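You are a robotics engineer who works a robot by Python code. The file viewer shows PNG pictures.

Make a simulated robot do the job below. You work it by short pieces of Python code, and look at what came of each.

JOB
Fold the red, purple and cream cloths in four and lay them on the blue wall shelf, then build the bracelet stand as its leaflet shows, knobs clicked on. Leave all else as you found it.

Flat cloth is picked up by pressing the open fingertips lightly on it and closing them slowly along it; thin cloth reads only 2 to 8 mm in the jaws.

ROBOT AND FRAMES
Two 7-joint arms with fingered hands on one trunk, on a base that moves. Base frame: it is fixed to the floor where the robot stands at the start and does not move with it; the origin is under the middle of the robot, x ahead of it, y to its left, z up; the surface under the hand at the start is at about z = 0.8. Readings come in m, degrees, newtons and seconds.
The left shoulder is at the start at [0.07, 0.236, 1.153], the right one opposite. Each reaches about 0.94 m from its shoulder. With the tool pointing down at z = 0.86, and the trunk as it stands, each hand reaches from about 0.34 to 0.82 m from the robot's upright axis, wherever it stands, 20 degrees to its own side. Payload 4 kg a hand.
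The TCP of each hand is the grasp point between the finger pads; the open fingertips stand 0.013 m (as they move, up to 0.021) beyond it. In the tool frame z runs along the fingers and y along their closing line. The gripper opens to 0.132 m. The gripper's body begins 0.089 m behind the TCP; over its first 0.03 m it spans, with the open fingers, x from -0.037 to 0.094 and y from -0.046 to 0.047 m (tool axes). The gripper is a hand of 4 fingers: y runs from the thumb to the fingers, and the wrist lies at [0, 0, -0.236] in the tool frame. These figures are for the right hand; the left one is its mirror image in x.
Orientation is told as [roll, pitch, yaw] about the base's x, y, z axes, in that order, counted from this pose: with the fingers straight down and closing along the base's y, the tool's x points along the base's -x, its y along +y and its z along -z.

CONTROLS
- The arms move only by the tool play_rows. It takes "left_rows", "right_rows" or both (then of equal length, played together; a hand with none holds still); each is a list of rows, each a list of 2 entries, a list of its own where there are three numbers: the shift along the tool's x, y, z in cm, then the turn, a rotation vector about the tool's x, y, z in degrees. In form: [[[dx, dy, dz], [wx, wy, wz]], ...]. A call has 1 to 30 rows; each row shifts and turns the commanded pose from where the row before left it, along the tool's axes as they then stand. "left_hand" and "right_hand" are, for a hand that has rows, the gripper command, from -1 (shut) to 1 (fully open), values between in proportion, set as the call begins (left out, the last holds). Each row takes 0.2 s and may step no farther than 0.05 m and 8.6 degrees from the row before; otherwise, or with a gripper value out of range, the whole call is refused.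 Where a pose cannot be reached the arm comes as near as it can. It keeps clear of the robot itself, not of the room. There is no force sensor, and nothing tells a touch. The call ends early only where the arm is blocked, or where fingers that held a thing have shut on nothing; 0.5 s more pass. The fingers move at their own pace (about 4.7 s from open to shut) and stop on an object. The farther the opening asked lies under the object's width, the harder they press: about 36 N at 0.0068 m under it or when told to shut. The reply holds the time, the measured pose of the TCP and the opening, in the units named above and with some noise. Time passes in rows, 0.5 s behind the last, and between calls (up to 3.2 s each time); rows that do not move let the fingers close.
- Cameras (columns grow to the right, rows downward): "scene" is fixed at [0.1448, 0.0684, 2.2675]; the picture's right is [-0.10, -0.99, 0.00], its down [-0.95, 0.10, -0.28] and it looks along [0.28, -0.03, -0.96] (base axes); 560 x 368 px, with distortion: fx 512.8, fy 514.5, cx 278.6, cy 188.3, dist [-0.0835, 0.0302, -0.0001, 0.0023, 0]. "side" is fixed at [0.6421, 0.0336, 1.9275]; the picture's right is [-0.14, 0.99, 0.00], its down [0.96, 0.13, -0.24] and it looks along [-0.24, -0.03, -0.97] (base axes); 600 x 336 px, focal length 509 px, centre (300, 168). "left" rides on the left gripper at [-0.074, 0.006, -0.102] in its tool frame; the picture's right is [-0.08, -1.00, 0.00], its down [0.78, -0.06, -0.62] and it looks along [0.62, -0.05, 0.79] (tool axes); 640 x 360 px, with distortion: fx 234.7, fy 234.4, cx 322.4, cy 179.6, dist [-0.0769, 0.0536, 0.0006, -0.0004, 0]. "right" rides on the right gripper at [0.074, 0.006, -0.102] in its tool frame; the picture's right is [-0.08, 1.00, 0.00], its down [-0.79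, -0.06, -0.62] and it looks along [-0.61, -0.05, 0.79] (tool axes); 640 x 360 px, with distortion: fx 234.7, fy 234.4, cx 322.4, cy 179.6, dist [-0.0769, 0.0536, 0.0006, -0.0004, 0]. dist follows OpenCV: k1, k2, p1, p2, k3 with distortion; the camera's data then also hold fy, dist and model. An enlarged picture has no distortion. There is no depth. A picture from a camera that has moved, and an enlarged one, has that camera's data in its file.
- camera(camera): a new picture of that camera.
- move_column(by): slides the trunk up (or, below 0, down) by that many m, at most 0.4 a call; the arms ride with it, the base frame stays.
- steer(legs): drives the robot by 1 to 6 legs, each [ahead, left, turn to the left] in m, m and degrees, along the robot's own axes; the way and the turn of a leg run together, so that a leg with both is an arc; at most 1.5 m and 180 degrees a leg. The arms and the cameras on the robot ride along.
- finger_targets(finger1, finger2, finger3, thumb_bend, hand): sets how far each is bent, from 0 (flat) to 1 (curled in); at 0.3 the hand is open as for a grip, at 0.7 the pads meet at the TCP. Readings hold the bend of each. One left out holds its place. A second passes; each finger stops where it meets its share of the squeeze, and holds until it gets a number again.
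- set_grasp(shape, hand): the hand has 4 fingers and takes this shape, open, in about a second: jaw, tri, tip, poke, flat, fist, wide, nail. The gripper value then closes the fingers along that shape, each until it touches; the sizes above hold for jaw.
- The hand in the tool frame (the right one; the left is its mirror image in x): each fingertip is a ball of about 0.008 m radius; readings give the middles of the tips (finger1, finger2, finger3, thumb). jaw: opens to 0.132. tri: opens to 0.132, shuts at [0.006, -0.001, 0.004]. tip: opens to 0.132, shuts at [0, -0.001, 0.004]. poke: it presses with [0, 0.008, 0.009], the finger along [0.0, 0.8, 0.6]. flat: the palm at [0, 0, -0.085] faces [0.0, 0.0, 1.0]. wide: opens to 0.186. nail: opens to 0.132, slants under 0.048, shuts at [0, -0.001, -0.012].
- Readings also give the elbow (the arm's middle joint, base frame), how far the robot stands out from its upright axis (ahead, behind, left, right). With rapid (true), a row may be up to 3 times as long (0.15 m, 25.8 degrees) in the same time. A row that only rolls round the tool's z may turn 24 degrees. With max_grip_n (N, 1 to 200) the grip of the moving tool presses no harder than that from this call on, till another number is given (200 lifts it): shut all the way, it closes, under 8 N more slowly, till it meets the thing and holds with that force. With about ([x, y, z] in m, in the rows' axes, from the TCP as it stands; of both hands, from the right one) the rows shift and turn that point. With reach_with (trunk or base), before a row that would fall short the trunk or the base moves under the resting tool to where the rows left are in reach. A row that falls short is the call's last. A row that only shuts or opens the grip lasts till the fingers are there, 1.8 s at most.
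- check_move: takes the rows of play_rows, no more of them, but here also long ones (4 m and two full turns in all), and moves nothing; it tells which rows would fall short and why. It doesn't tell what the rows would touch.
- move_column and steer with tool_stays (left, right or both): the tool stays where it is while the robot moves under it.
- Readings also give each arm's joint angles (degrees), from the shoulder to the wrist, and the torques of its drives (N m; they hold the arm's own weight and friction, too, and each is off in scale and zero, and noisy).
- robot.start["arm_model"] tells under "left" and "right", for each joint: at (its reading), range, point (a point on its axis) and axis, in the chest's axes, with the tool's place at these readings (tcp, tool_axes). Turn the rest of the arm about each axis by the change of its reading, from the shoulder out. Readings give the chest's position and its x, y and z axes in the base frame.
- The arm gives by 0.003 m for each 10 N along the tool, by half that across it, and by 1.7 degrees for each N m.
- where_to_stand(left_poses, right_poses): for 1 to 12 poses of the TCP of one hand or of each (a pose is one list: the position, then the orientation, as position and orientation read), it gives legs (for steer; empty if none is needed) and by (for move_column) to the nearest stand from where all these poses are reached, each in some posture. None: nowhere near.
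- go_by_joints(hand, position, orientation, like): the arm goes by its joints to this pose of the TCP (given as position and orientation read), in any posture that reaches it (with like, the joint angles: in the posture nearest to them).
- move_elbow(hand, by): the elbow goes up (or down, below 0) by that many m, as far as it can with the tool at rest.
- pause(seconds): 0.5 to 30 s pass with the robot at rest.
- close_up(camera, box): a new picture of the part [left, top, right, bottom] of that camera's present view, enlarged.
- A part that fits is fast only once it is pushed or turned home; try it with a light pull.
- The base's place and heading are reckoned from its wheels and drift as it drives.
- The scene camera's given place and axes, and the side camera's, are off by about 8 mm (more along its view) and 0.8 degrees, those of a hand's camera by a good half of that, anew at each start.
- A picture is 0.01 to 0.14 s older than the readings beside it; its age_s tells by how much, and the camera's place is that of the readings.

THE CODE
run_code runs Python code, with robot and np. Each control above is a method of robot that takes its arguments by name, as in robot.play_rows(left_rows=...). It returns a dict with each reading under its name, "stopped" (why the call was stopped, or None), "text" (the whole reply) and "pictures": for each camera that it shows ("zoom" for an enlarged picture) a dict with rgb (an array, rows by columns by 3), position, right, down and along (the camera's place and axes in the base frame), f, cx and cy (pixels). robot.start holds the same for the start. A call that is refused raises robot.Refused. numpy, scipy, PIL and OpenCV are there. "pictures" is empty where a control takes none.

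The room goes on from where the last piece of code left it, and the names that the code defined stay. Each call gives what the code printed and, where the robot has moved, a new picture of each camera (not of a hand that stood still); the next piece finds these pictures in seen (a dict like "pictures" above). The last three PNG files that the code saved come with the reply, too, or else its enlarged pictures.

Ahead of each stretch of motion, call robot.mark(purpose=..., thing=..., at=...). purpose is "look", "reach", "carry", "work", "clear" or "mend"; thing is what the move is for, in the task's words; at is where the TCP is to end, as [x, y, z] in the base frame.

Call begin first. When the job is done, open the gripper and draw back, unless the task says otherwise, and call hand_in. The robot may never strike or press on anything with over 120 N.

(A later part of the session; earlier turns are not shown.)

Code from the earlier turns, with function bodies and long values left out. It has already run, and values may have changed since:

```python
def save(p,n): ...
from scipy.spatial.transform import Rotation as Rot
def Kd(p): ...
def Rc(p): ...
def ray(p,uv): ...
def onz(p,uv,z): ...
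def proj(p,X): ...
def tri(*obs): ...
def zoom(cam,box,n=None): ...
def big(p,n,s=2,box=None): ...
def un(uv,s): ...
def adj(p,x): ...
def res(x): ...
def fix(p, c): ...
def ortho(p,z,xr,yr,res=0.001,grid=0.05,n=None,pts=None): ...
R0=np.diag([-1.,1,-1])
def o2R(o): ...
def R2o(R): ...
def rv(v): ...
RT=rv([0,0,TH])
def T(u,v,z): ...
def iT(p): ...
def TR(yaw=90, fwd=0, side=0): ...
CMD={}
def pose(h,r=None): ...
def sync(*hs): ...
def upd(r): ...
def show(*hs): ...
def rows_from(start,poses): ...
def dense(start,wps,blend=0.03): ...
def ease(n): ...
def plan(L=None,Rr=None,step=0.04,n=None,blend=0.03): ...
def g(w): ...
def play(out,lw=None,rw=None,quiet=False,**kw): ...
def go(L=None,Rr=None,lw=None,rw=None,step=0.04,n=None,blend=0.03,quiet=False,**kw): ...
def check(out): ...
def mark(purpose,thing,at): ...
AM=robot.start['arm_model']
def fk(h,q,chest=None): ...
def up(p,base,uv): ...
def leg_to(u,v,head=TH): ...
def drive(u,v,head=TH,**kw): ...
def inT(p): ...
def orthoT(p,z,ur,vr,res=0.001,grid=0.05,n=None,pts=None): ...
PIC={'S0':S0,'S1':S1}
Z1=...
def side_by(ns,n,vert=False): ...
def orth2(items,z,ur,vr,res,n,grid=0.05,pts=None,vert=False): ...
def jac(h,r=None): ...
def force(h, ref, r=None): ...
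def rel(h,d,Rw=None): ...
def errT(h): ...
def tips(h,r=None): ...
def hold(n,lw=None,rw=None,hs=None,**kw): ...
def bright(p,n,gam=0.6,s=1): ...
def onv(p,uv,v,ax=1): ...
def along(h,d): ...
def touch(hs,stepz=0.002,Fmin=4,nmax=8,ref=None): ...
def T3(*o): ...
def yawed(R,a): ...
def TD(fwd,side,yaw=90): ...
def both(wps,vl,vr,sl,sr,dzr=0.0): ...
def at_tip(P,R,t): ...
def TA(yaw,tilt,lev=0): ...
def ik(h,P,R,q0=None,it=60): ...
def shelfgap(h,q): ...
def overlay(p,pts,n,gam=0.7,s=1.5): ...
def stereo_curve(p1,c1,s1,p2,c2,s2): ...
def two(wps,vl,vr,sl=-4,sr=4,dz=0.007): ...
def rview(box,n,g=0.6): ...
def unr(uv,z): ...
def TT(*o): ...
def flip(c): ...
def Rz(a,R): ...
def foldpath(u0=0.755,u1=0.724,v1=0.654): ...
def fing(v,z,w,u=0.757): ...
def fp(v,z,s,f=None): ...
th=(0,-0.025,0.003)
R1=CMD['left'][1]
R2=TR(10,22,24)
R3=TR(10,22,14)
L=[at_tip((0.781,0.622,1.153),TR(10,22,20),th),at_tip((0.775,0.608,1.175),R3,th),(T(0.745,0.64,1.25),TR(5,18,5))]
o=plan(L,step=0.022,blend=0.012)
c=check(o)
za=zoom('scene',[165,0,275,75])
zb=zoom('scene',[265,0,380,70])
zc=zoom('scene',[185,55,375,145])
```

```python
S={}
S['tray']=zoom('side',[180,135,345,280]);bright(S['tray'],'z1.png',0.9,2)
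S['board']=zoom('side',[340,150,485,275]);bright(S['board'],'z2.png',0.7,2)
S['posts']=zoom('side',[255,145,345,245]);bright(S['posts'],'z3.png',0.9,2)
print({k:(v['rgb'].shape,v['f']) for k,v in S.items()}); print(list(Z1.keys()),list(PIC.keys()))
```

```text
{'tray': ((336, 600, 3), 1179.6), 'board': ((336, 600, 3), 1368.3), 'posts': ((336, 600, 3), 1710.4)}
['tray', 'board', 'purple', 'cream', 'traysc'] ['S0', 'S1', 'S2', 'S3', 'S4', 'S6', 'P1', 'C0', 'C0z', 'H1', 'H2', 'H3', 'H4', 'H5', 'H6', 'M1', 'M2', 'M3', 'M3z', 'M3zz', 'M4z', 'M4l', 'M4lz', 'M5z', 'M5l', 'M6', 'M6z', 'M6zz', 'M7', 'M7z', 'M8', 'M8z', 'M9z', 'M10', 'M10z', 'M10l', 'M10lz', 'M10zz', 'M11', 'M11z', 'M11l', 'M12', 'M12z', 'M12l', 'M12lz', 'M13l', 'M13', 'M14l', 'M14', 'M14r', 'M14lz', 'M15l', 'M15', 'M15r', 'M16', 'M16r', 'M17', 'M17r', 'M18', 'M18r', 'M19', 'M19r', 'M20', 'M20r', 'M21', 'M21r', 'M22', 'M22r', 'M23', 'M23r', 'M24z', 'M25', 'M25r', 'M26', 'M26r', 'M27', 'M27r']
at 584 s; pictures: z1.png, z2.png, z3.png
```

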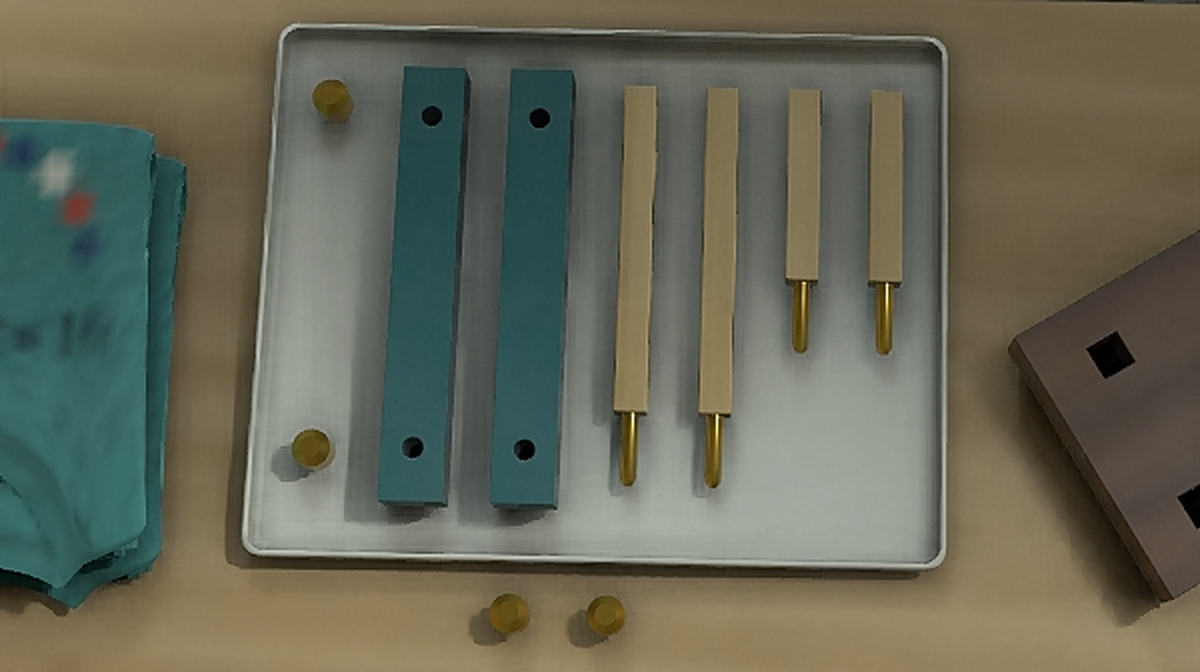

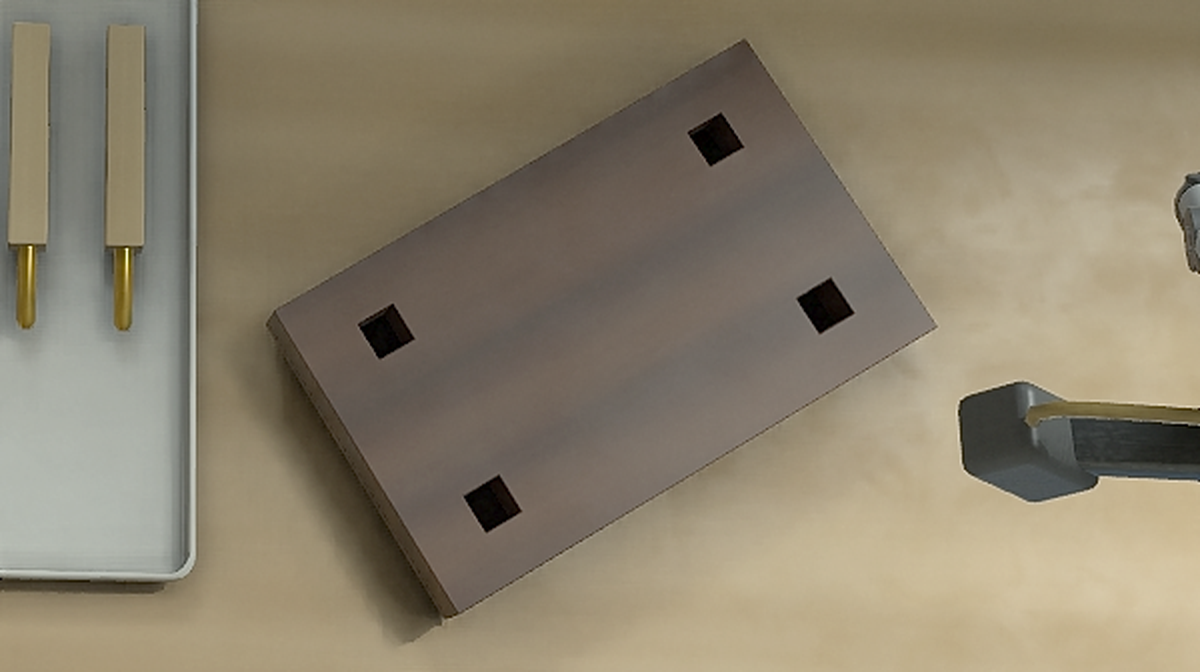

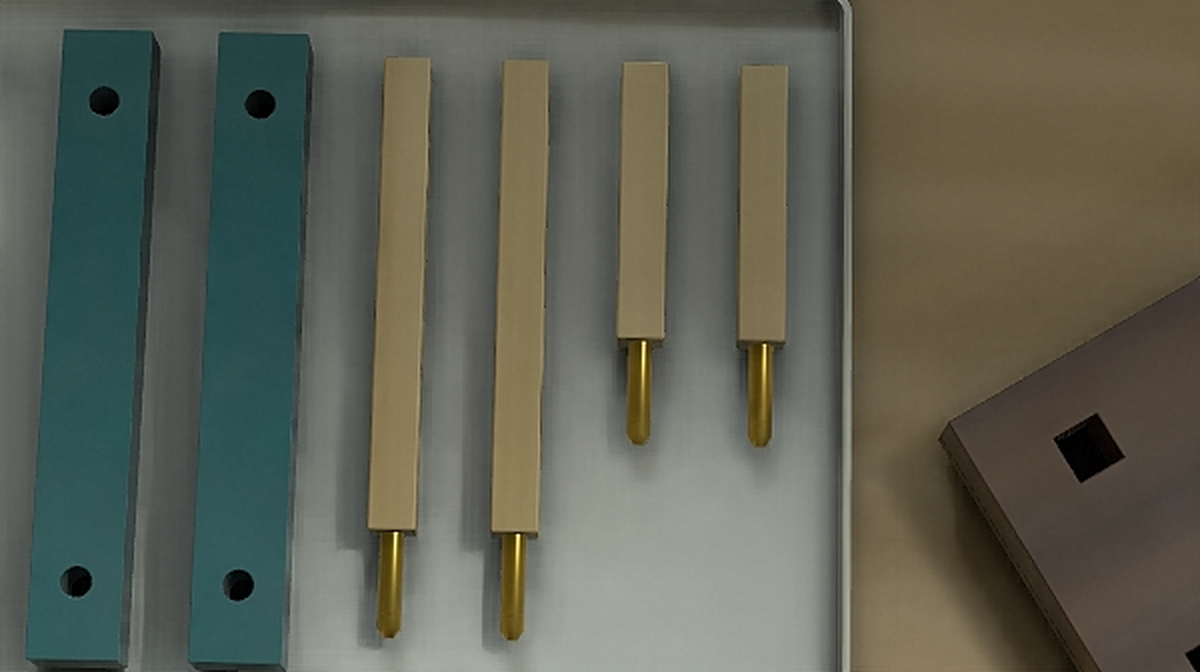

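```python
def M(p,cam,uv,z,s=2): return iT(onz(fix(p,cam),un(uv,s),z))
b=S['board']
cor=[M(b,'side',uv,0.833) for uv in [(275,311),(745,40),(936,326),(457,614)]]
print(np.round(cor,4),[round(np.linalg.norm(cor[i]-cor[(i+1)%4]),4) for i in range(4)])
holes={'NR':[(358,324),(394,303),(414,338),(379,359)],'NL':[(688,132),(723,112),(744,146),(710,167)],'FL':[(796,298),(832,277),(854,312),(818,334)],'FR':[(464,496),(500,474),(522,510),(486,533)]}
HB={}
for k,c in holes.items():
    P=np.array([M(b,'side',uv,0.833) for uv in c]);HB[k]=P.mean(0);print(k,np.round(P.mean(0),4),[round(np.linalg.norm(P[i]-P[(i+1)%4]),4) for i in range(4)])
d=HB['FL']-HB['NL']+HB['FR']-HB['NR'];print('ang',np.degrees(np.arctan2(d[1],d[0])),np.linalg.norm(d)/2);d=HB['FL']-HB['FR']+HB['NL']-HB['NR'];print('ang',np.degrees(np.arctan2(d[1],d[0]))-90,np.linalg.norm(d)/2)
p=S['posts']
for nm,c in {'L1':[(385,58),(431,59),(416,529),(368,528)],'L2':[(503,60),(549,61),(538,532),(491,531)],'S1':[(623,62),(668,63),(664,339),(617,338)],'S2':[(741,65),(788,66),(784,341),(738,340)]}.items():
    P=np.array([M(p,'side',uv,0.82) for uv in c]);d=(P[2]+P[3]-P[0]-P[1])/2
    print(nm,np.round(P[:2].mean(0),4),np.round(P[2:].mean(0),4),[round(np.linalg.norm(P[i]-P[(i+1)%4]),4) for i in range(4)],round(np.degrees(np.arctan2(d[1],d[0])),2))
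print('pin tip',M(p,'side',(388,638),0.812),'pin dia',np.linalg.norm(M(p,'side',(379,560),0.812)-M(p,'side',(404,560),0.812)))
print('bar hole',np.linalg.norm(M(p,'side',(245,103),0.825)-M(p,'side',(276,103),0.825)),'bar w',np.linalg.norm(M(p,'side',(219,33),0.825)-M(p,'side',(308,35),0.825)),'holes',M(p,'side',(260,103),0.825),M(p,'side',(238,585),0.825),M(p,'side',(104,100),0.825),M(p,'side',(76,581),0.825))
bright(PIC['C0'] if 'rgb' in PIC['C0'] else list(PIC['C0'].values())[0],'z1.png',0.8,2)
print(PIC['C0'].keys(),PIC['C0z'].keys())
```

```text
[[0.4553 0.0681 0.833 ]
 [0.3369 0.2647 0.833 ]
 [0.4558 0.3368 0.833 ]
 [0.575  0.1396 0.833 ]] [np.float64(0.2295), np.float64(0.1391), np.float64(0.2305), np.float64(0.1394)]
NR [0.4625 0.1132 0.833 ] [np.float64(0.0173), np.float64(0.0162), np.float64(0.0168), np.float64(0.0164)]
NL [0.3797 0.2508 0.833 ] [np.float64(0.0173), np.float64(0.0164), np.float64(0.0171), np.float64(0.0169)]
FL [0.4482 0.2921 0.833 ] [np.float64(0.0176), np.float64(0.0164), np.float64(0.0178), np.float64(0.0168)]
FR [0.5311 0.1549 0.833 ] [np.float64(0.0172), np.float64(0.0165), np.float64(0.0174), np.float64(0.0168)]
ang 31.179796405631457 0.08012418019284066
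ang 31.11185800541311 0.16045553479958
L1 [ 0.3329 -0.1127  0.82  ] [ 0.492  -0.1125  0.82  ] [np.float64(0.0155), np.float64(0.1591), np.float64(0.0157), np.float64(0.1591)] 0.06
L2 [ 0.3327 -0.0729  0.82  ] [ 0.4921 -0.0726  0.82  ] [np.float64(0.0155), np.float64(0.1594), np.float64(0.0153), np.float64(0.1594)] 0.11
S1 [ 0.3325 -0.0326  0.82  ] [ 0.4273 -0.0326  0.82  ] [np.float64(0.0152), np.float64(0.0947), np.float64(0.0155), np.float64(0.0947)] -0.03
S2 [0.3327 0.0076 0.82  ] [0.4271 0.0072 0.82  ] [np.float64(0.0159), np.float64(0.0944), np.float64(0.0152), np.float64(0.0944)] -0.22
pin tip [ 0.5267 -0.1131  0.812 ] pin dia 0.008188067345102785
bar hole 0.010366265535599647 bar w 0.029936360072849142 holes [ 0.3508 -0.1614  0.825 ] [ 0.512  -0.1614  0.825 ] [ 0.3509 -0.2136  0.825 ] [ 0.5118 -0.2137  0.825 ]
dict_keys(['scene', 'right', 'left', 'side']) dict_keys(['l', 'r', 's'])
at 584 s; pictures: z1.png
```

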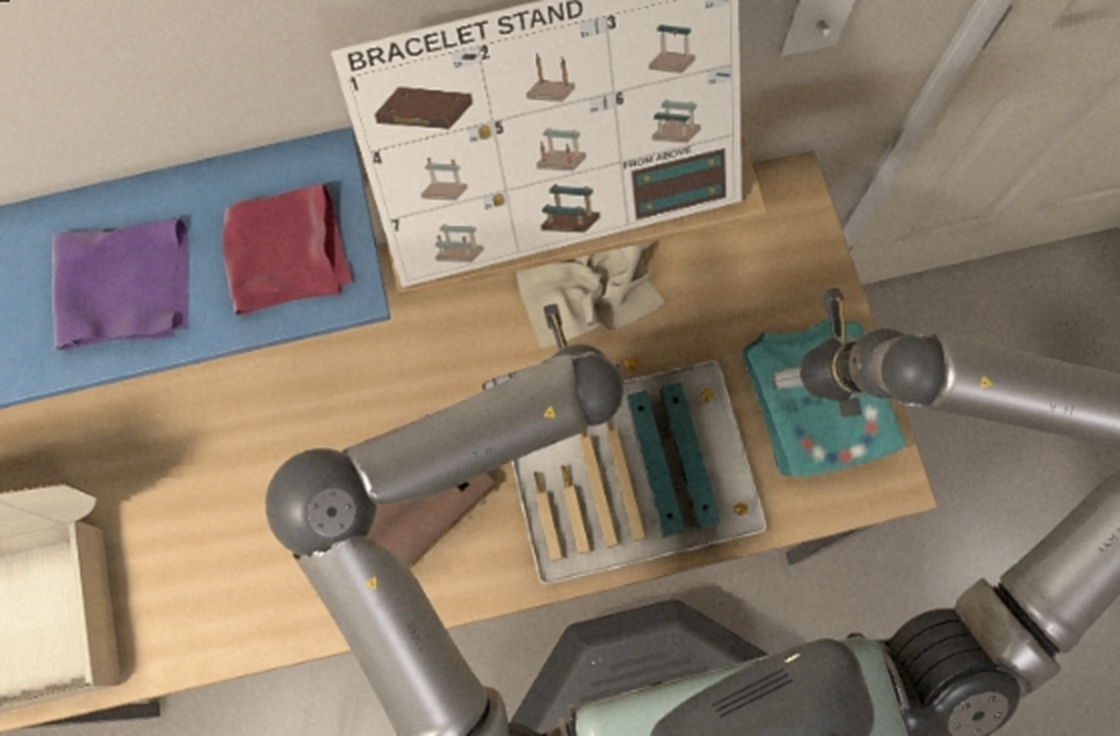

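```python
cam=dict(position=np.array([0.074,0.006,-0.102]),right=np.array([-0.08,1,0.]),down=np.array([-0.79,-0.06,-0.62]),along=np.array([-0.61,-0.05,0.79]))
pp=dict(PIC['M10']);pp.update(cam)
def ontool(uv,x):
    o,v=ray(pp,uv);return o+v*(x-o[0])/v[0]
for nm,w,pts in [('M10',0.0,{'fDIP':(366,165),'fPIP':(410,205),'tIP':(282,174),'tMP':(228,214)}),('M8',0.0354,{'fDIP':(403,165),'fPIP':(450,208),'tIP':(254,178),'tMP':(197,224)}),('M7',0.044,{'fDIP':(411,165),'fPIP':(454,210),'tIP':(246,178),'tMP':(191,226)}),('M6',0.059,{'fDIP':(426,167),'tIP':(236,180),'tMP':(182,230)})]:
    print(nm,w,{k:np.round(ontool(uv,0.0095 if k[0]=='f' else 0.0115)[1:],4) for k,uv in pts.items()})
bright(PIC['M10'],'z1.png',0.5,2)
bright(PIC['C0z']['l'],'z2.png',0.8,2);bright(PIC['C0z']['r'],'z3.png',0.8,2)
```

```text
M10 0.0 {'fDIP': array([ 0.0216, -0.0096]), 'fPIP': array([ 0.0343, -0.038 ]), 'tIP': array([-0.0177, -0.0154]), 'tMP': array([-0.0356, -0.0395])}
M8 0.0354 {'fDIP': array([ 0.0388, -0.0115]), 'fPIP': array([ 0.0485, -0.0409]), 'tIP': array([-0.0305, -0.0171]), 'tMP': array([-0.0464, -0.044 ])}
M7 0.044 {'fDIP': array([ 0.0424, -0.0119]), 'fPIP': array([ 0.0495, -0.042 ]), 'tIP': array([-0.0344, -0.0167]), 'tMP': array([-0.0484, -0.0448])}
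M6 0.059 {'fDIP': array([ 0.0487, -0.0142]), 'tIP': array([-0.0389, -0.0178]), 'tMP': array([-0.0511, -0.0466])}
at 584 s; pictures: z1.png, z2.png, z3.png
```

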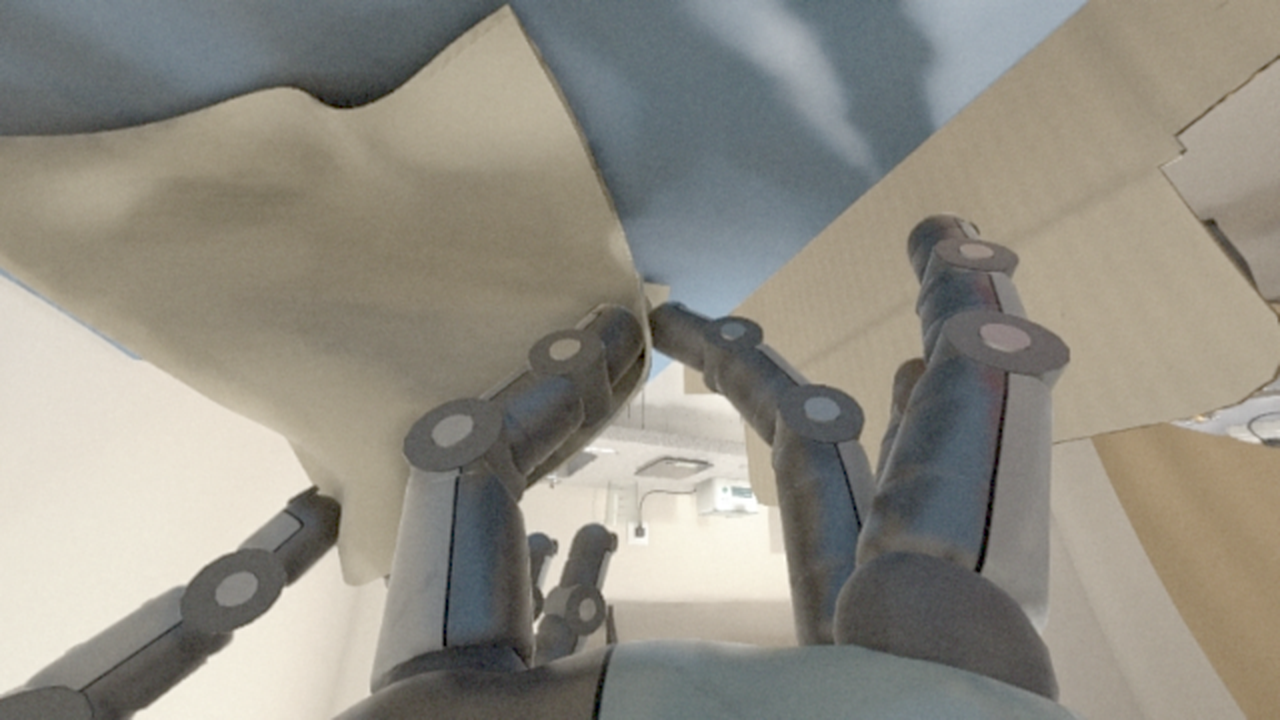

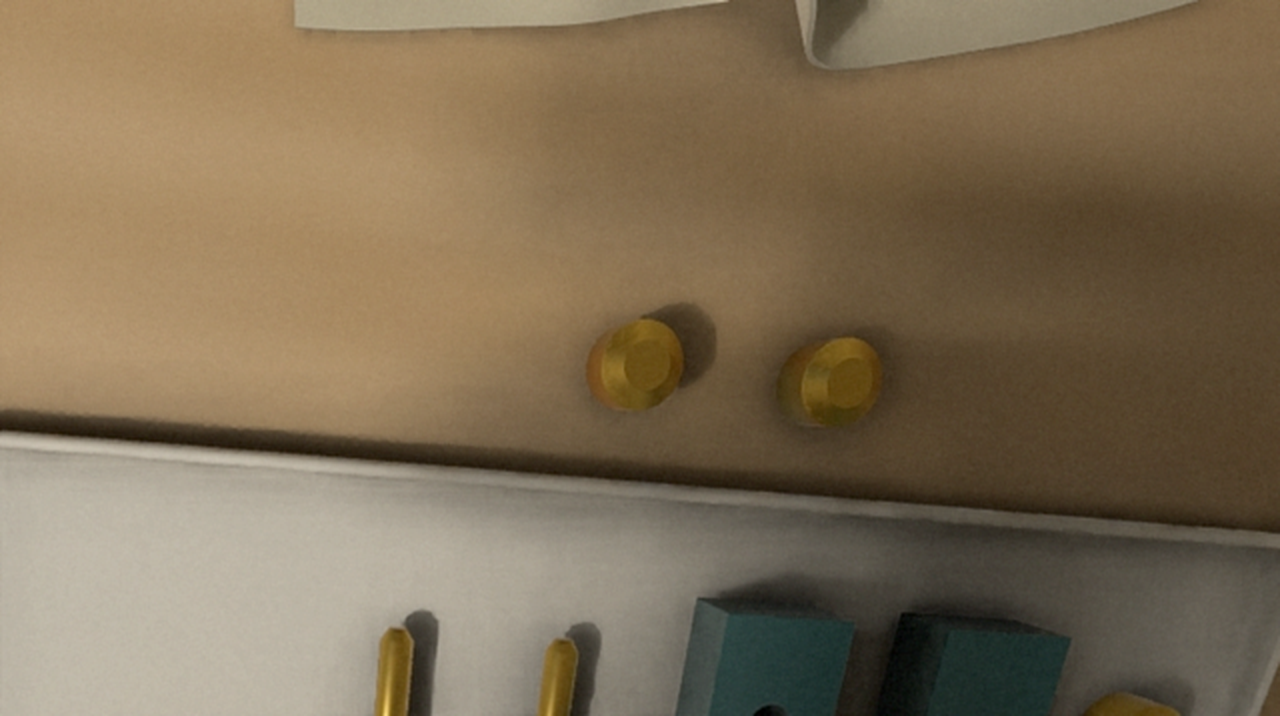

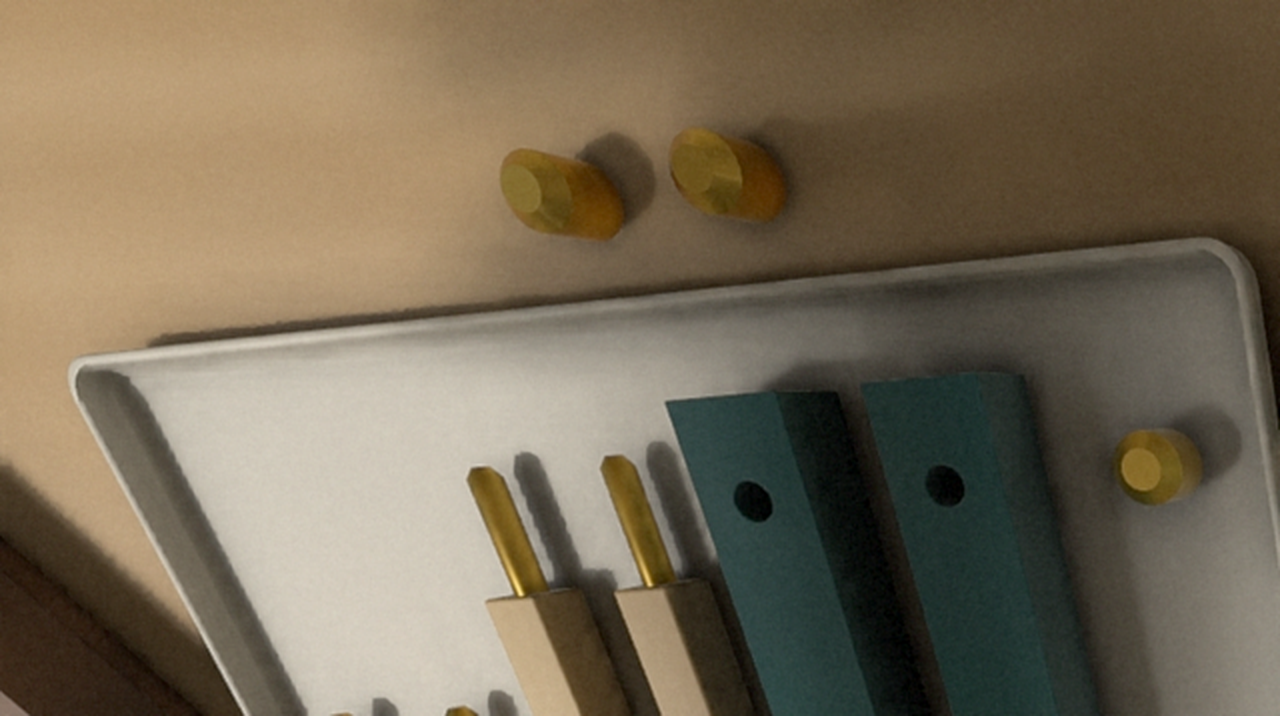

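```python
def vchest(u,v,z,head=0): return (T(u,v,z),RT@rv([0,0,head]))
def ikv(h,P,R,ch,q0,it=150,center=0.0):
    q=np.array(q0,float);lo,hi=np.array(AM[h]['range']).T;mid=(lo+hi)/2;hw=(hi-lo)/2
    for i in range(it):
        p,Rt,pts,axs=fk(h,q,ch)
        e=np.r_[P-p,Rot.from_matrix(R@Rt.T).as_rotvec()*0.3];n=np.linalg.norm(e)
        if n>0.05:e=e*0.05/n
        J=np.array([np.r_[np.cross(a,p-x),a*0.3] for a,x in zip(axs,pts)]).T
        Jp=J.T@np.linalg.inv(J@J.T+1e-5*np.eye(6))
        dq=np.degrees(Jp@e)
        if center and i<it-15: dq+=(np.eye(7)-Jp@J)@(-center*((q-mid)/hw)**5*8)
        elif n<1e-4: break
        q=np.clip(q+dq,lo,hi)
    return q,n,np.min(np.minimum(q-lo,hi-q)),np.array([iT(x) for x in pts])
def best(h,P,R,ch):
    res=[]
    for q0 in ([110,30,-120,90,-60,20,-60 if h=='left' else 0],[40,30,-30,90,0,0,0],[60,50,-70,100,-20,-30,0]):
        r=ikv(h,P,R,ch,q0,it=70,center=1.0)
        if r[1]<2e-3: res.append(r)
    return max(res,key=lambda r:r[2]) if res else None
def HZ(h,d,pitch=0):
    # level tool pointing along table direction d, camera on top
    return RT@rv([0,0,d])@rv([0,-90+pitch,0])@rv([0,0,0 if h=='left' else 180])@R0
def rep(ch,items):
    for nm,h,P,R in items:
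        r=best(h,T(*P),R,ch)
        print(' ',nm,h,None if r is None else (np.round(r[0]).astype(int).tolist(),'marg',round(r[2]),'elb',r[3][3].round(2).tolist(),'j5',r[3][4].round(2).tolist()))
items=[('pickL2','left',(0.45,-0.073,0.816),TR(0,0,0)),('pickL1','left',(0.45,-0.113,0.816),TR(0,0,0)),
('FR-59','left',(0.531,0.155,0.93),HZ('left',-59)),('FL-59','left',(0.448,0.292,0.93),HZ('left',-59)),('FR31','left',(0.531,0.155,0.93),HZ('left',31)),('FL31','left',(0.448,0.292,0.93),HZ('left',31)),
('pickS','right',(0.39,0.007,0.816),TR(180,0,0)),('NR31','right',(0.4625,0.113,0.89),HZ('right',31)),('NL31','right',(0.38,0.251,0.89),HZ('right',31)),('FR31','right',(0.531,0.155,0.93),HZ('right',31)),('FL31','right',(0.448,0.292,0.93),HZ('right',31)),
('knob','right',(0.587,-0.166,0.815),TR(90,0,0)),('knobFL','right',(0.448,0.292,1.0),TR(121,0,0)),('knobNL','right',(0.38,0.251,0.93),TR(121,0,0))]
for c in [(-0.08,0.03,1.2,0),(-0.05,0.03,1.3,0)]:
    print(c);rep(vchest(*c),items)
```

```text
(-0.08, 0.03, 1.2, 0)
  pickL2 left ([95, -12, -115, 64, -69, 16, -102], 'marg', 11, 'elb', [0.32, 0.17, 1.22], 'j5', [0.43, -0.08, 1.13])
  pickL1 left ([94, -20, -116, 54, -70, 19, -104], 'marg', 3, 'elb', [0.3, 0.12, 1.21], 'j5', [0.43, -0.12, 1.13])
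  FR-59 left ([13, 36, -14, 96, -41, 20, 125], 'marg', 43, 'elb', [0.08, 0.47, 0.93], 'j5', [0.36, 0.41, 0.95])
  FL-59 left ([-9, 61, -7, 102, -22, 41, 136], 'marg', 36, 'elb', [-0.01, 0.57, 1.02], 'j5', [0.26, 0.53, 0.97])
  FR31 left ([5, -14, -38, 95, 69, 1, 70], 'marg', 9, 'elb', [0.04, 0.16, 0.87], 'j5', [0.26, -0.01, 0.93])
  FL31 left ([-13, 0, -29, 122, 59, -5, 69], 'marg', 22, 'elb', [-0.06, 0.25, 0.86], 'j5', [0.18, 0.13, 0.92])
  pickS right ([99, 11, -115, 100, -66, 5, -93], 'marg', 18, 'elb', [0.33, -0.25, 1.24], 'j5', [0.38, 0.01, 1.13])
  NR31 right ([3, 16, -52, 109, 21, -13, 98], 'marg', 35, 'elb', [0.03, -0.28, 0.86], 'j5', [0.2, -0.05, 0.87])
  NL31 right ([2, -1, -69, 100, 39, -10, 85], 'marg', 22, 'elb', [0.01, -0.17, 0.85], 'j5', [0.11, 0.09, 0.88])
  FR31 right ([14, 7, -50, 101, 18, -18, 100], 'marg', 30, 'elb', [0.09, -0.22, 0.87], 'j5', [0.27, -0.01, 0.91])
  FL31 right ([15, -7, -69, 91, 39, -18, 91], 'marg', 16, 'elb', [0.09, -0.13, 0.87], 'j5', [0.18, 0.13, 0.91])
  knob right ([92, 15, -115, 51, -72, 17, -52], 'marg', 12, 'elb', [0.33, -0.27, 1.2], 'j5', [0.57, -0.15, 1.13])
  knobFL right None
  knobNL right None
(-0.05, 0.03, 1.3, 0)
  pickL2 left ([80, -12, -111, 60, -69, 1, -107], 'marg', 11, 'elb', [0.34, 0.17, 1.23], 'j5', [0.45, -0.07, 1.13])
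  pickL1 left ([78, -20, -111, 48, -70, 3, -110], 'marg', 3, 'elb', [0.32, 0.12, 1.22], 'j5', [0.45, -0.11, 1.13])
  FR-59 left ([9, 36, -22, 87, -35, 29, 115], 'marg', 49, 'elb', [0.09, 0.46, 1.02], 'j5', [0.36, 0.41, 0.96])
  FL-59 left ([-8, 57, -18, 92, -20, 48, 125], 'marg', 47, 'elb', [0.02, 0.55, 1.1], 'j5', [0.27, 0.52, 0.98])
  FR31 left ([-1, -14, -35, 84, 66, 10, 84], 'marg', 9, 'elb', [0.04, 0.16, 0.97], 'j5', [0.26, -0.01, 0.94])
  FL31 left ([-20, 1, -27, 109, 56, 6, 84], 'marg', 24, 'elb', [-0.07, 0.26, 0.96], 'j5', [0.18, 0.13, 0.94])
  pickS right ([83, 12, -113, 95, -66, -9, -97], 'marg', 18, 'elb', [0.36, -0.25, 1.25], 'j5', [0.4, 0.01, 1.13])
  NR31 right ([-2, 14, -53, 96, 22, 3, 99], 'marg', 37, 'elb', [0.02, -0.26, 0.96], 'j5', [0.19, -0.05, 0.89])
  NL31 right ([-4, -2, -67, 85, 36, 6, 90], 'marg', 21, 'elb', [0.01, -0.17, 0.95], 'j5', [0.11, 0.09, 0.9])
  FR31 right ([7, 6, -50, 90, 19, -3, 99], 'marg', 29, 'elb', [0.08, -0.22, 0.96], 'j5', [0.26, -0.01, 0.93])
  FL31 right ([7, -8, -67, 79, 36, -1, 93], 'marg', 15, 'elb', [0.07, -0.13, 0.96], 'j5', [0.18, 0.13, 0.93])
  knob right ([80, 18, -107, 51, -68, 5, -54], 'marg', 16, 'elb', [0.35, -0.28, 1.23], 'j5', [0.58, -0.16, 1.13])
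  knobFL right None
  knobNL right None
at 584 s; pictures: none, as the robot has not moved
```

```python
def trace(h,wps,ch,q0,n=24,center=1.0,show_=True):
    P,Q,s=dense(wps[0],wps[1:],0.02);q=np.array(q0,float);out=[]
    for t in np.linspace(0,s[-1],n):
        i=min(np.searchsorted(s,t),len(s)-1)
        q,e,m,pts=ikv(h,P[i],Rot.from_quat(Q[i]).as_matrix(),ch,q,it=24,center=center)
        out.append((q.copy(),e,m,pts))
    if show_:
        for o in out[::max(1,n//8)]+[out[-1]]: print('   ',np.round(o[0]).astype(int).tolist(),round(o[1],3),round(o[2]),o[3][3].round(2).tolist())
    return out
ch=vchest(-0.06,0.0,1.25)
print('right 31');trace('right',[(T(0.42,-0.03,0.816),TR(180,0,0)),(T(0.42,0.0,0.95),TR(180,20,0)),(T(0.4625,0.113,0.95),HZ('right',31))],ch,[90,11,-115,100,-66,0,-93])
print('left -59');trace('left',[(T(0.45,-0.073,0.816),TR(0,0,0)),(T(0.45,-0.03,0.95),TR(0,20,0)),(T(0.531,0.155,0.97),HZ('left',-59))],ch,[90,-12,-115,64,-69,10,-102])
print('left 31');trace('left',[(T(0.45,-0.073,0.816),TR(0,0,0)),(T(0.45,-0.03,0.95),TR(0,20,0)),(T(0.531,0.155,0.97),HZ('left',31))],ch,[90,-12,-115,64,-69,10,-102]);
```

```text
right 31
    [91, 12, -115, 94, -66, 0, -98] 0.0 18 [0.35, -0.28, 1.25]
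    [101, 11, -113, 107, -68, -6, -85] 0.0 16 [0.35, -0.27, 1.31]
    [112, 7, -114, 116, -67, -11, -74] 0.0 17 [0.33, -0.25, 1.37]
    [110, 5, -116, 121, -67, -27, -70] 0.0 17 [0.34, -0.23, 1.36]
    [107, 2, -118, 123, -70, -45, -68] 0.0 14 [0.34, -0.22, 1.34]
    [99, 0, -119, 122, -75, -64, -67] 0.0 9 [0.35, -0.21, 1.29]
    [97, 0, -127, 120, -53, -81, -86] 0.0 20 [0.35, -0.21, 1.28]
    [98, -13, -139, 113, -56, -93, -72] 0.0 8 [0.34, -0.14, 1.27]
    [93, -16, -143, 106, -63, -101, -64] 0.0 4 [0.33, -0.12, 1.25]
left -59
    [89, -6, -114, 71, -67, 7, -101] 0.0 17 [0.35, 0.17, 1.23]
    [101, 1, -112, 94, -68, -3, -87] 0.0 16 [0.35, 0.21, 1.31]
    [110, 8, -113, 111, -65, -13, -82] 0.0 19 [0.34, 0.26, 1.36]
    [103, 23, -110, 121, -60, -32, -98] 0.0 23 [0.33, 0.35, 1.31]
    [88, 44, -104, 127, -39, -43, -136] 0.0 17 [0.28, 0.46, 1.23]
    [83, 57, -112, 127, -3, -33, -172] 0.008 0 [0.22, 0.51, 1.21]
    [102, 52, -147, 119, 34, -14, -172] 0.067 0 [0.24, 0.5, 1.27]
    [96, 52, -147, 106, 48, 6, -172] 0.09 0 [0.23, 0.5, 1.25]
    [89, 49, -147, 94, 61, 17, -172] 0.071 0 [0.24, 0.49, 1.22]
left 31
    [89, -6, -114, 71, -67, 7, -101] 0.0 17 [0.35, 0.17, 1.23]
    [100, 1, -112, 92, -68, -2, -89] 0.0 16 [0.35, 0.21, 1.3]
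    [111, 3, -114, 106, -68, -7, -77] 0.0 16 [0.34, 0.23, 1.36]
    [114, -1, -120, 111, -71, -17, -64] 0.0 13 [0.33, 0.2, 1.38]
    [116, -9, -127, 114, -76, -24, -49] 0.0 8 [0.32, 0.16, 1.38]
    [115, -18, -136, 113, -83, -28, -32] 0.0 1 [0.31, 0.11, 1.37]
    [111, -23, -147, 109, -84, -26, -15] 0.053 0 [0.31, 0.08, 1.34]
    [103, -23, -147, 100, -84, -24, -4] 0.16 0 [0.32, 0.08, 1.3]
    [97, -23, -147, 92, -84, -22, 0] 0.232 0 [0.32, 0.08, 1.26]
at 584 s; pictures: none, as the robot has not moved
```

```python
import time
t0=time.time()
def marg(h,P,R,ch,q0):
    q,e,m,pts=ikv(h,T(*P),R,ch,q0,it=45,center=1.5)
    return (m if e<2e-3 else -99*1.0),q
qh=[97,0,-135,110,-55,-95,-75]
# margins in robot coordinates (right hand; the left is its mirror)
for zc in (1.17,1.3):
    ch=vchest(0,0,zc);print('chest z',zc)
    for d in (-20,0,15,31):
        print(' dir',d)
        for a in (0.45,0.55,0.65,0.75):
            print('   ahead',a,[ (l,round(marg('right',(a,l,0.91),HZ('right',d),ch,qh)[0])) for l in (-0.3,-0.15,0,0.1,0.2)])
print(time.time()-t0)
```

```text
chest z 1.17
 dir -20
   ahead 0.45 [(-0.3, -99), (-0.15, -99), (0, -99), (0.1, -99), (0.2, -99)]
   ahead 0.55 [(-0.3, -99), (-0.15, -99), (0, -99), (0.1, -99), (0.2, -99)]
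   ahead 0.65 [(-0.3, 15), (-0.15, 6), (0, 3), (0.1, 7), (0.2, -99)]
   ahead 0.75 [(-0.3, -99), (-0.15, 26), (0, 17), (0.1, 2), (0.2, -99)]
 dir 0
   ahead 0.45 [(-0.3, -99), (-0.15, -99), (0, -99), (0.1, -99), (0.2, -99)]
   ahead 0.55 [(-0.3, -99), (-0.15, 0), (0, 0), (0.1, 2), (0.2, 6)]
   ahead 0.65 [(-0.3, -99), (-0.15, 7), (0, 18), (0.1, 17), (0.2, 2)]
   ahead 0.75 [(-0.3, -99), (-0.15, -99), (0, 8), (0.1, 12), (0.2, -99)]
 dir 15
   ahead 0.45 [(-0.3, -99), (-0.15, -99), (0, -99), (0.1, -99), (0.2, 1)]
   ahead 0.55 [(-0.3, -99), (-0.15, -99), (0, 8), (0.1, 12), (0.2, 8)]
   ahead 0.65 [(-0.3, -99), (-0.15, -99), (0, -99), (0.1, 6), (0.2, 5)]
   ahead 0.75 [(-0.3, -99), (-0.15, -99), (0, -99), (0.1, 1), (0.2, 7)]
 dir 31
   ahead 0.45 [(-0.3, -99), (-0.15, -99), (0, -99), (0.1, 3), (0.2, 8)]
   ahead 0.55 [(-0.3, -99), (-0.15, -99), (0, -99), (0.1, 3), (0.2, -99)]
   ahead 0.65 [(-0.3, -99), (-0.15, -99), (0, -99), (0.1, -99), (0.2, -99)]
   ahead 0.75 [(-0.3, -99), (-0.15, -99), (0, -99), (0.1, 1), (0.2, 8)]
chest z 1.3
 dir -20
   ahead 0.45 [(-0.3, -99), (-0.15, -99), (0, -99), (0.1, -99), (0.2, -99)]
   ahead 0.55 [(-0.3, -99), (-0.15, -99), (0, -99), (0.1, 0), (0.2, -99)]
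   ahead 0.65 [(-0.3, 8), (-0.15, 11), (0, 13), (0.1, -99), (0.2, -99)]
   ahead 0.75 [(-0.3, -99), (-0.15, 10), (0, 8), (0.1, -99), (0.2, -99)]
 dir 0
   ahead 0.45 [(-0.3, -99), (-0.15, -99), (0, -99), (0.1, -99), (0.2, -99)]
   ahead 0.55 [(-0.3, -99), (-0.15, -99), (0, 2), (0.1, 7), (0.2, -99)]
   ahead 0.65 [(-0.3, -99), (-0.15, -99), (0, 6), (0.1, 6), (0.2, -99)]
   ahead 0.75 [(-0.3, -99), (-0.15, -99), (0, -99), (0.1, 5), (0.2, -99)]
 dir 15
   ahead 0.45 [(-0.3, -99), (-0.15, -99), (0, -99), (0.1, -99), (0.2, -99)]
   ahead 0.55 [(-0.3, -99), (-0.15, -99), (0, 4), (0.1, 7), (0.2, -99)]
   ahead 0.65 [(-0.3, -99), (-0.15, -99), (0, -99), (0.1, -99), (0.2, -99)]
   ahead 0.75 [(-0.3, -99), (-0.15, -99), (0, -99), (0.1, 0), (0.2, -99)]
 dir 31
   ahead 0.45 [(-0.3, -99), (-0.15, -99), (0, -99), (0.1, 0), (0.2, -99)]
   ahead 0.55 [(-0.3, -99), (-0.15, -99), (0, -99), (0.1, -99), (0.2, -99)]
   ahead 0.65 [(-0.3, -99), (-0.15, -99), (0, -99), (0.1, -99), (0.2, -99)]
   ahead 0.75 [(-0.3, -99), (-0.15, -99), (0, -99), (0.1, 0), (0.2, 5)]
2.9431891441345215
at 584 s; pictures: none, as the robot has not moved
```

```python
ch=vchest(0,0,1.22)
def swivel(h,P,R,ch,q0,steps=40,dq1=-4):
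    q,e,m,pts=ikv(h,T(*P),R,ch,q0,it=80,center=0);out=[]
    for k in range(steps):
        p,Rt,pp_,axs=fk(h,q,ch);J=np.array([np.r_[np.cross(a,p-x),a*0.3] for a,x in zip(axs,pp_)]).T
        nvec=np.linalg.svd(J)[2][-1];
        if k==0: nvec*=np.sign(nvec[0])*np.sign(dq1)
        elif nvec@prev<0: nvec=-nvec
        prev=nvec;q=q+nvec*9
        for i in range(5):
            p,Rt,pp_,axs=fk(h,q,ch);J=np.array([np.r_[np.cross(a,p-x),a*0.3] for a,x in zip(axs,pp_)]).T
            q=q+np.degrees(np.linalg.pinv(J)@np.r_[T(*P)-p,Rot.from_matrix(R@Rt.T).as_rotvec()*0.3])
        if k%3==0: print('  ',np.round(q).astype(int).tolist(),iT(pp_[3]).round(2))
swivel('right',(0.6,0.1,0.95),HZ('right',15),ch,[97,0,-135,110,-55,-95,-75],36)
print();swivel('right',(0.6,0.1,0.95),HZ('right',31),ch,[10,7,-50,100,18,-18,100],30,dq1=4)
```

```text
[91, -9, -129, 97, -63, -94, -77] [ 0.41 -0.16  1.21]
   [86, -10, -125, 93, -84, -96, -62] [ 0.4  -0.15  1.18]
   [78, -8, -118, 88, -103, -103, -51] [ 0.4  -0.16  1.14]
   [67, -4, -104, 85, -116, -117, -53] [ 0.38 -0.18  1.08]
   [56, -2, -88, 82, -125, -130, -60] [ 0.35 -0.19  1.03]
   [45, -3, -71, 79, -134, -143, -69] [ 0.32 -0.19  0.98]
   [34, -8, -55, 76, -143, -155, -79] [ 0.28 -0.16  0.95]
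   [26, -15, -39, 74, -153, -165, -91] [ 0.24 -0.13  0.94]
   [21, -24, -23, 72, -164, -173, -104] [ 0.2  -0.08  0.94]
   [17, -34, -8, 71, -176, -176, -119] [ 0.18 -0.04  0.96]
   [18, -44, 9, 71, -187, -176, -134] [0.17 0.   0.99]
   [22, -52, 27, 72, -198, -172, -147] [0.18 0.03 1.02]

   [15, 14, -53, 105, 21, -19, 104] [ 0.17 -0.29  0.89]
   [27, 20, -70, 104, 33, -23, 114] [ 0.23 -0.33  0.93]
   [41, 23, -87, 103, 44, -28, 124] [ 0.28 -0.34  0.97]
   [54, 23, -105, 102, 54, -34, 133] [ 0.33 -0.34  1.02]
   [68, 18, -122, 101, 63, -42, 142] [ 0.37 -0.32  1.08]
   [79, 11, -139, 99, 72, -51, 152] [ 0.4  -0.28  1.13]
   [88, 0, -154, 98, 80, -61, 162] [ 0.41 -0.22  1.18]
   [95, -13, -168, 97, 85, -73, 175] [ 0.4  -0.15  1.22]
   [100, -23, -178, 98, 80, -82, 192] [ 0.39 -0.1   1.25]
   [104, -27, -179, 100, 64, -85, 212] [ 0.37 -0.08  1.27]
at 584 s; pictures: none, as the robot has not moved
```

```python
def rep2(ch,items,q0):
    for nm,h,P,R in items:
        q,e,m,pts=ikv(h,T(*P),R,ch,q0,it=90,center=1.0)
        print('  ',nm,h,np.round(q).astype(int).tolist(),'e',round(e,3),'marg',round(m),'elb',pts[3].round(2).tolist(),'j5',pts[4].round(2).tolist())
its=[('pickL2','left',(0.45,-0.073,0.816),TR(0,0,0)),('pickL1','left',(0.45,-0.113,0.816),TR(0,0,0)),('pickL1','right',(0.45,-0.113,0.816),TR(180,0,0)),('pickS','right',(0.39,0.007,0.816),TR(180,0,0))]
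for c in [(-0.05,0.0,1.44,0),(-0.05,-0.1,1.35,0),(-0.0,-0.15,1.44,0)]:
    print(c);rep2(vchest(*c),its,[30,10,-40,70,0,85,90])
    rep2(vchest(*c),[i for i in items if '31' in i[0] or '59' in i[0]],[10,10,-40,80,20,0,100])
```

```text
(-0.05, 0.0, 1.44, 0)
   pickL2 left [61, -15, -112, 34, -60, -5, -126] e 0.0 marg 8 elb [0.3, 0.12, 1.27] j5 [0.46, -0.07, 1.13]
   pickL1 left [62, -23, -137, 24, -53, 17, -113] e 0.068 marg 0 elb [0.28, 0.08, 1.27] j5 [0.45, -0.08, 1.12]
   pickL1 right [67, 16, -113, 69, -55, -11, -126] e 0.0 marg 29 elb [0.32, -0.3, 1.29] j5 [0.46, -0.12, 1.13]
   pickS right [62, 4, -110, 68, -60, -18, -115] e 0.0 marg 24 elb [0.32, -0.23, 1.27] j5 [0.41, -0.0, 1.13]
   FR-59 left [21, 30, -38, 50, -36, 52, 100] e 0.0 marg 48 elb [0.15, 0.39, 1.16] j5 [0.38, 0.39, 0.99]
   FL-59 left [12, 44, -38, 52, -36, 66, 100] e 0.0 marg 48 elb [0.1, 0.46, 1.19] j5 [0.3, 0.52, 1.0]
   FR31 left [5, -18, -19, 51, 60, 28, 105] e 0.0 marg 5 elb [0.07, 0.12, 1.12] j5 [0.27, -0.01, 0.97]
   FL31 left [-15, -2, -19, 79, 53, 20, 105] e 0.0 marg 21 elb [-0.04, 0.22, 1.1] j5 [0.19, 0.13, 0.96]
   NR31 right [1, -1, -47, 59, 19, 29, 99] e 0.0 marg 22 elb [0.04, -0.21, 1.09] j5 [0.2, -0.04, 0.93]
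   NL31 right [-2, -20, -48, 40, 23, 38, 89] e 0.0 marg 3 elb [0.03, -0.09, 1.12] j5 [0.12, 0.1, 0.94]
   FR31 right [10, -6, -49, 53, 19, 23, 102] e 0.0 marg 17 elb [0.1, -0.17, 1.11] j5 [0.26, 0.0, 0.96]
   FL31 right [7, -23, -44, 34, 21, 34, 88] e 0.054 marg 0 elb [0.08, -0.08, 1.13] j5 [0.19, 0.1, 0.95]
(-0.05, -0.1, 1.35, 0)
   pickL2 left [77, 8, -113, 76, -63, -6, -111] e 0.0 marg 21 elb [0.35, 0.16, 1.26] j5 [0.46, -0.07, 1.13]
   pickL1 left [76, 2, -112, 70, -64, -6, -111] e 0.0 marg 20 elb [0.35, 0.12, 1.25] j5 [0.46, -0.11, 1.13]
   pickL1 right [78, 6, -115, 75, -62, -5, -110] e 0.0 marg 22 elb [0.35, -0.34, 1.27] j5 [0.46, -0.12, 1.13]
   pickS right [73, -10, -111, 67, -67, -9, -102] e 0.0 marg 13 elb [0.34, -0.25, 1.24] j5 [0.4, 0.0, 1.13]
   FR-59 left [15, 43, -26, 64, -43, 50, 107] e 0.0 marg 41 elb [0.11, 0.36, 1.1] j5 [0.37, 0.39, 0.99]
   FL-59 left [10, 57, -30, 57, -43, 71, 104] e 0.0 marg 41 elb [0.08, 0.42, 1.15] j5 [0.3, 0.51, 1.0]
   FR31 left [-5, -2, -25, 87, 57, 7, 94] e 0.0 marg 21 elb [0.02, 0.11, 1.0] j5 [0.26, -0.01, 0.94]
   FL31 left [-22, 11, -13, 102, 47, 4, 102] e 0.0 marg 34 elb [-0.08, 0.2, 1.02] j5 [0.18, 0.13, 0.94]
   NR31 right [5, -6, -60, 67, 30, 12, 99] e 0.0 marg 17 elb [0.06, -0.27, 1.01] j5 [0.19, -0.05, 0.91]
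   NL31 right [0, -23, -60, 42, 35, 26, 91] e 0.081 marg 0 elb [0.03, -0.17, 1.04] j5 [0.12, 0.05, 0.89]
   FR31 right [16, -13, -62, 58, 31, 7, 104] e 0.0 marg 10 elb [0.12, -0.23, 1.04] j5 [0.26, -0.0, 0.94]
   FL31 right [10, -23, -56, 36, 33, 21, 92] e 0.175 marg 0 elb [0.09, -0.18, 1.05] j5 [0.19, 0.03, 0.89]
(-0.0, -0.15, 1.44, 0)
   pickL2 left [41, -20, -147, 2, 84, 115, 38] e 0.399 marg 0 elb [0.26, -0.05, 1.18] j5 [0.45, -0.13, 0.99]
   pickL1 left [40, -23, -147, 2, 84, 115, 34] e 0.402 marg 0 elb [0.25, -0.07, 1.19] j5 [0.43, -0.16, 1.0]
   pickL1 right [62, -2, -110, 61, -60, -16, -116] e 0.0 marg 21 elb [0.37, -0.34, 1.27] j5 [0.47, -0.12, 1.13]
   pickS right [53, -19, -102, 44, -65, -25, -118] e 0.0 marg 4 elb [0.32, -0.24, 1.24] j5 [0.42, -0.01, 1.12]
   FR-59 left [22, 42, -47, 40, -36, 72, 100] e 0.0 marg 38 elb [0.19, 0.3, 1.19] j5 [0.39, 0.37, 1.0]
   FL-59 left [21, 46, -58, 22, -11, 97, 120] e 0.0 marg 18 elb [0.18, 0.32, 1.2] j5 [0.3, 0.47, 1.0]
   FR31 left [-10, -1, -17, 76, 51, 18, 105] e 0.0 marg 22 elb [0.04, 0.07, 1.09] j5 [0.27, -0.01, 0.95]
   FL31 left [-24, 8, -3, 86, 40, 19, 112] e 0.0 marg 31 elb [-0.05, 0.13, 1.11] j5 [0.19, 0.12, 0.95]
   NR31 right [3, -23, -39, 32, 14, 42, 82] e 0.027 marg 0 elb [0.11, -0.23, 1.13] j5 [0.21, -0.06, 0.93]
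   NL31 right [5, -23, -21, 12, 0, 56, 54] e 0.249 marg 0 elb [0.11, -0.24, 1.13] j5 [0.18, -0.11, 0.89]
   FR31 right [13, -23, -30, 25, 9, 39, 77] e 0.125 marg 0 elb [0.16, -0.23, 1.14] j5 [0.29, -0.09, 0.94]
   FL31 right [14, -23, -14, 8, 0, 51, 52] e 0.346 marg 0 elb [0.16, -0.24, 1.14] j5 [0.24, -0.13, 0.89]
at 584 s; pictures: none, as the robot has not moved
```

```python
rng=np.random.default_rng(0)
def allsol(h,P,R,ch,n=60):
    lo,hi=np.array(AM[h]['range']).T;res=[]
    for k in range(n):
        q,e,m,pts=ikv(h,T(*P),R,ch,lo+(hi-lo)*rng.random(7),it=70)
        if e<1e-3: res.append((q,m,pts))
    res.sort(key=lambda r:r[0][6]);return res
def summ(res):
    last=None
    for q,m,pts in res:
        if last is None or np.abs(q-last).max()>22: print('    ',np.round(q).astype(int).tolist(),'m',round(m),'elb',pts[3].round(2).tolist());last=q
for c in [(-0.05,0.03,1.44,0),(-0.05,0.03,1.3,0)]:
    ch=vchest(*c);print(c)
    for nm,P,R in [('pick',(0.45,-0.09,0.816),TR(180,0,0)),('pickS',(0.39,0.0,0.816),TR(180,0,0))]:
        print('  ',nm);summ(allsol('right',P,R,ch))
```

```text
(-0.05, 0.03, 1.44, 0)
   pick
     [32, 14, -42, 63, -73, -58, -166] m 6 elb [0.22, -0.27, 1.16]
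     [49, 20, -78, 65, -68, -32, -146] m 16 elb [0.28, -0.29, 1.23]
     [70, 15, -121, 70, -50, -6, -122] m 26 elb [0.33, -0.27, 1.31]
     [81, 5, -147, 74, -32, 5, -104] m 0 elb [0.36, -0.22, 1.36]
     [17, -19, -4, 64, 69, -72, 31] m 4 elb [0.14, -0.09, 1.14]
     [11, -6, -17, 74, 35, -85, 73] m 17 elb [0.11, -0.16, 1.11]
     [10, -3, -16, 76, 10, -87, 96] m 20 elb [0.11, -0.18, 1.1]
     [14, 1, -12, 72, -41, -85, 142] m 24 elb [0.13, -0.2, 1.11]
     [21, 5, -18, 66, -64, -77, 169] m 3 elb [0.17, -0.23, 1.13]
   pickS
     [19, 2, -31, 70, -69, -78, -172] m 0 elb [0.15, -0.2, 1.12]
     [33, 10, -57, 68, -76, -56, -147] m 8 elb [0.22, -0.24, 1.16]
     [54, 12, -94, 72, -66, -29, -125] m 18 elb [0.3, -0.25, 1.24]
     [70, 6, -123, 76, -52, -11, -108] m 24 elb [0.34, -0.21, 1.31]
     [81, -5, -146, 79, -34, 0, -91] m 1 elb [0.35, -0.16, 1.36]
     [9, -23, -17, 69, 75, -70, 38] m 0 elb [0.1, -0.06, 1.13]
     [8, -11, -31, 74, 58, -83, 65] m 12 elb [0.09, -0.12, 1.11]
     [5, -5, -31, 80, 21, -87, 100] m 18 elb [0.08, -0.16, 1.1]
     [6, -2, -27, 81, -14, -87, 131] m 21 elb [0.08, -0.18, 1.1]
     [9, -2, -24, 78, -39, -86, 153] m 19 elb [0.1, -0.18, 1.1]
(-0.05, 0.03, 1.3, 0)
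   pick
     [64, 26, -83, 87, -84, -22, -122] m 0 elb [0.31, -0.33, 1.16]
     [80, 25, -108, 90, -68, -9, -115] m 16 elb [0.34, -0.32, 1.24]
     [103, 9, -147, 96, -34, 8, -96] m 0 elb [0.36, -0.24, 1.35]
     [15, 4, -28, 96, 32, -110, 86] m 5 elb [0.13, -0.22, 0.97]
     [10, -8, -7, 97, -19, -109, 116] m 6 elb [0.11, -0.16, 0.97]
     [14, -19, 11, 92, -58, -114, 139] m 1 elb [0.13, -0.1, 0.99]
   pickS
     [66, 16, -90, 92, -84, -23, -105] m 0 elb [0.33, -0.27, 1.16]
     [97, 3, -134, 99, -46, 1, -87] m 13 elb [0.36, -0.2, 1.32]
     [11, 2, -40, 101, 26, -111, 104] m 4 elb [0.11, -0.2, 0.96]
     [4, -13, -15, 101, -32, -111, 136] m 4 elb [0.07, -0.12, 0.97]
at 584 s; pictures: none, as the robot has not moved
```

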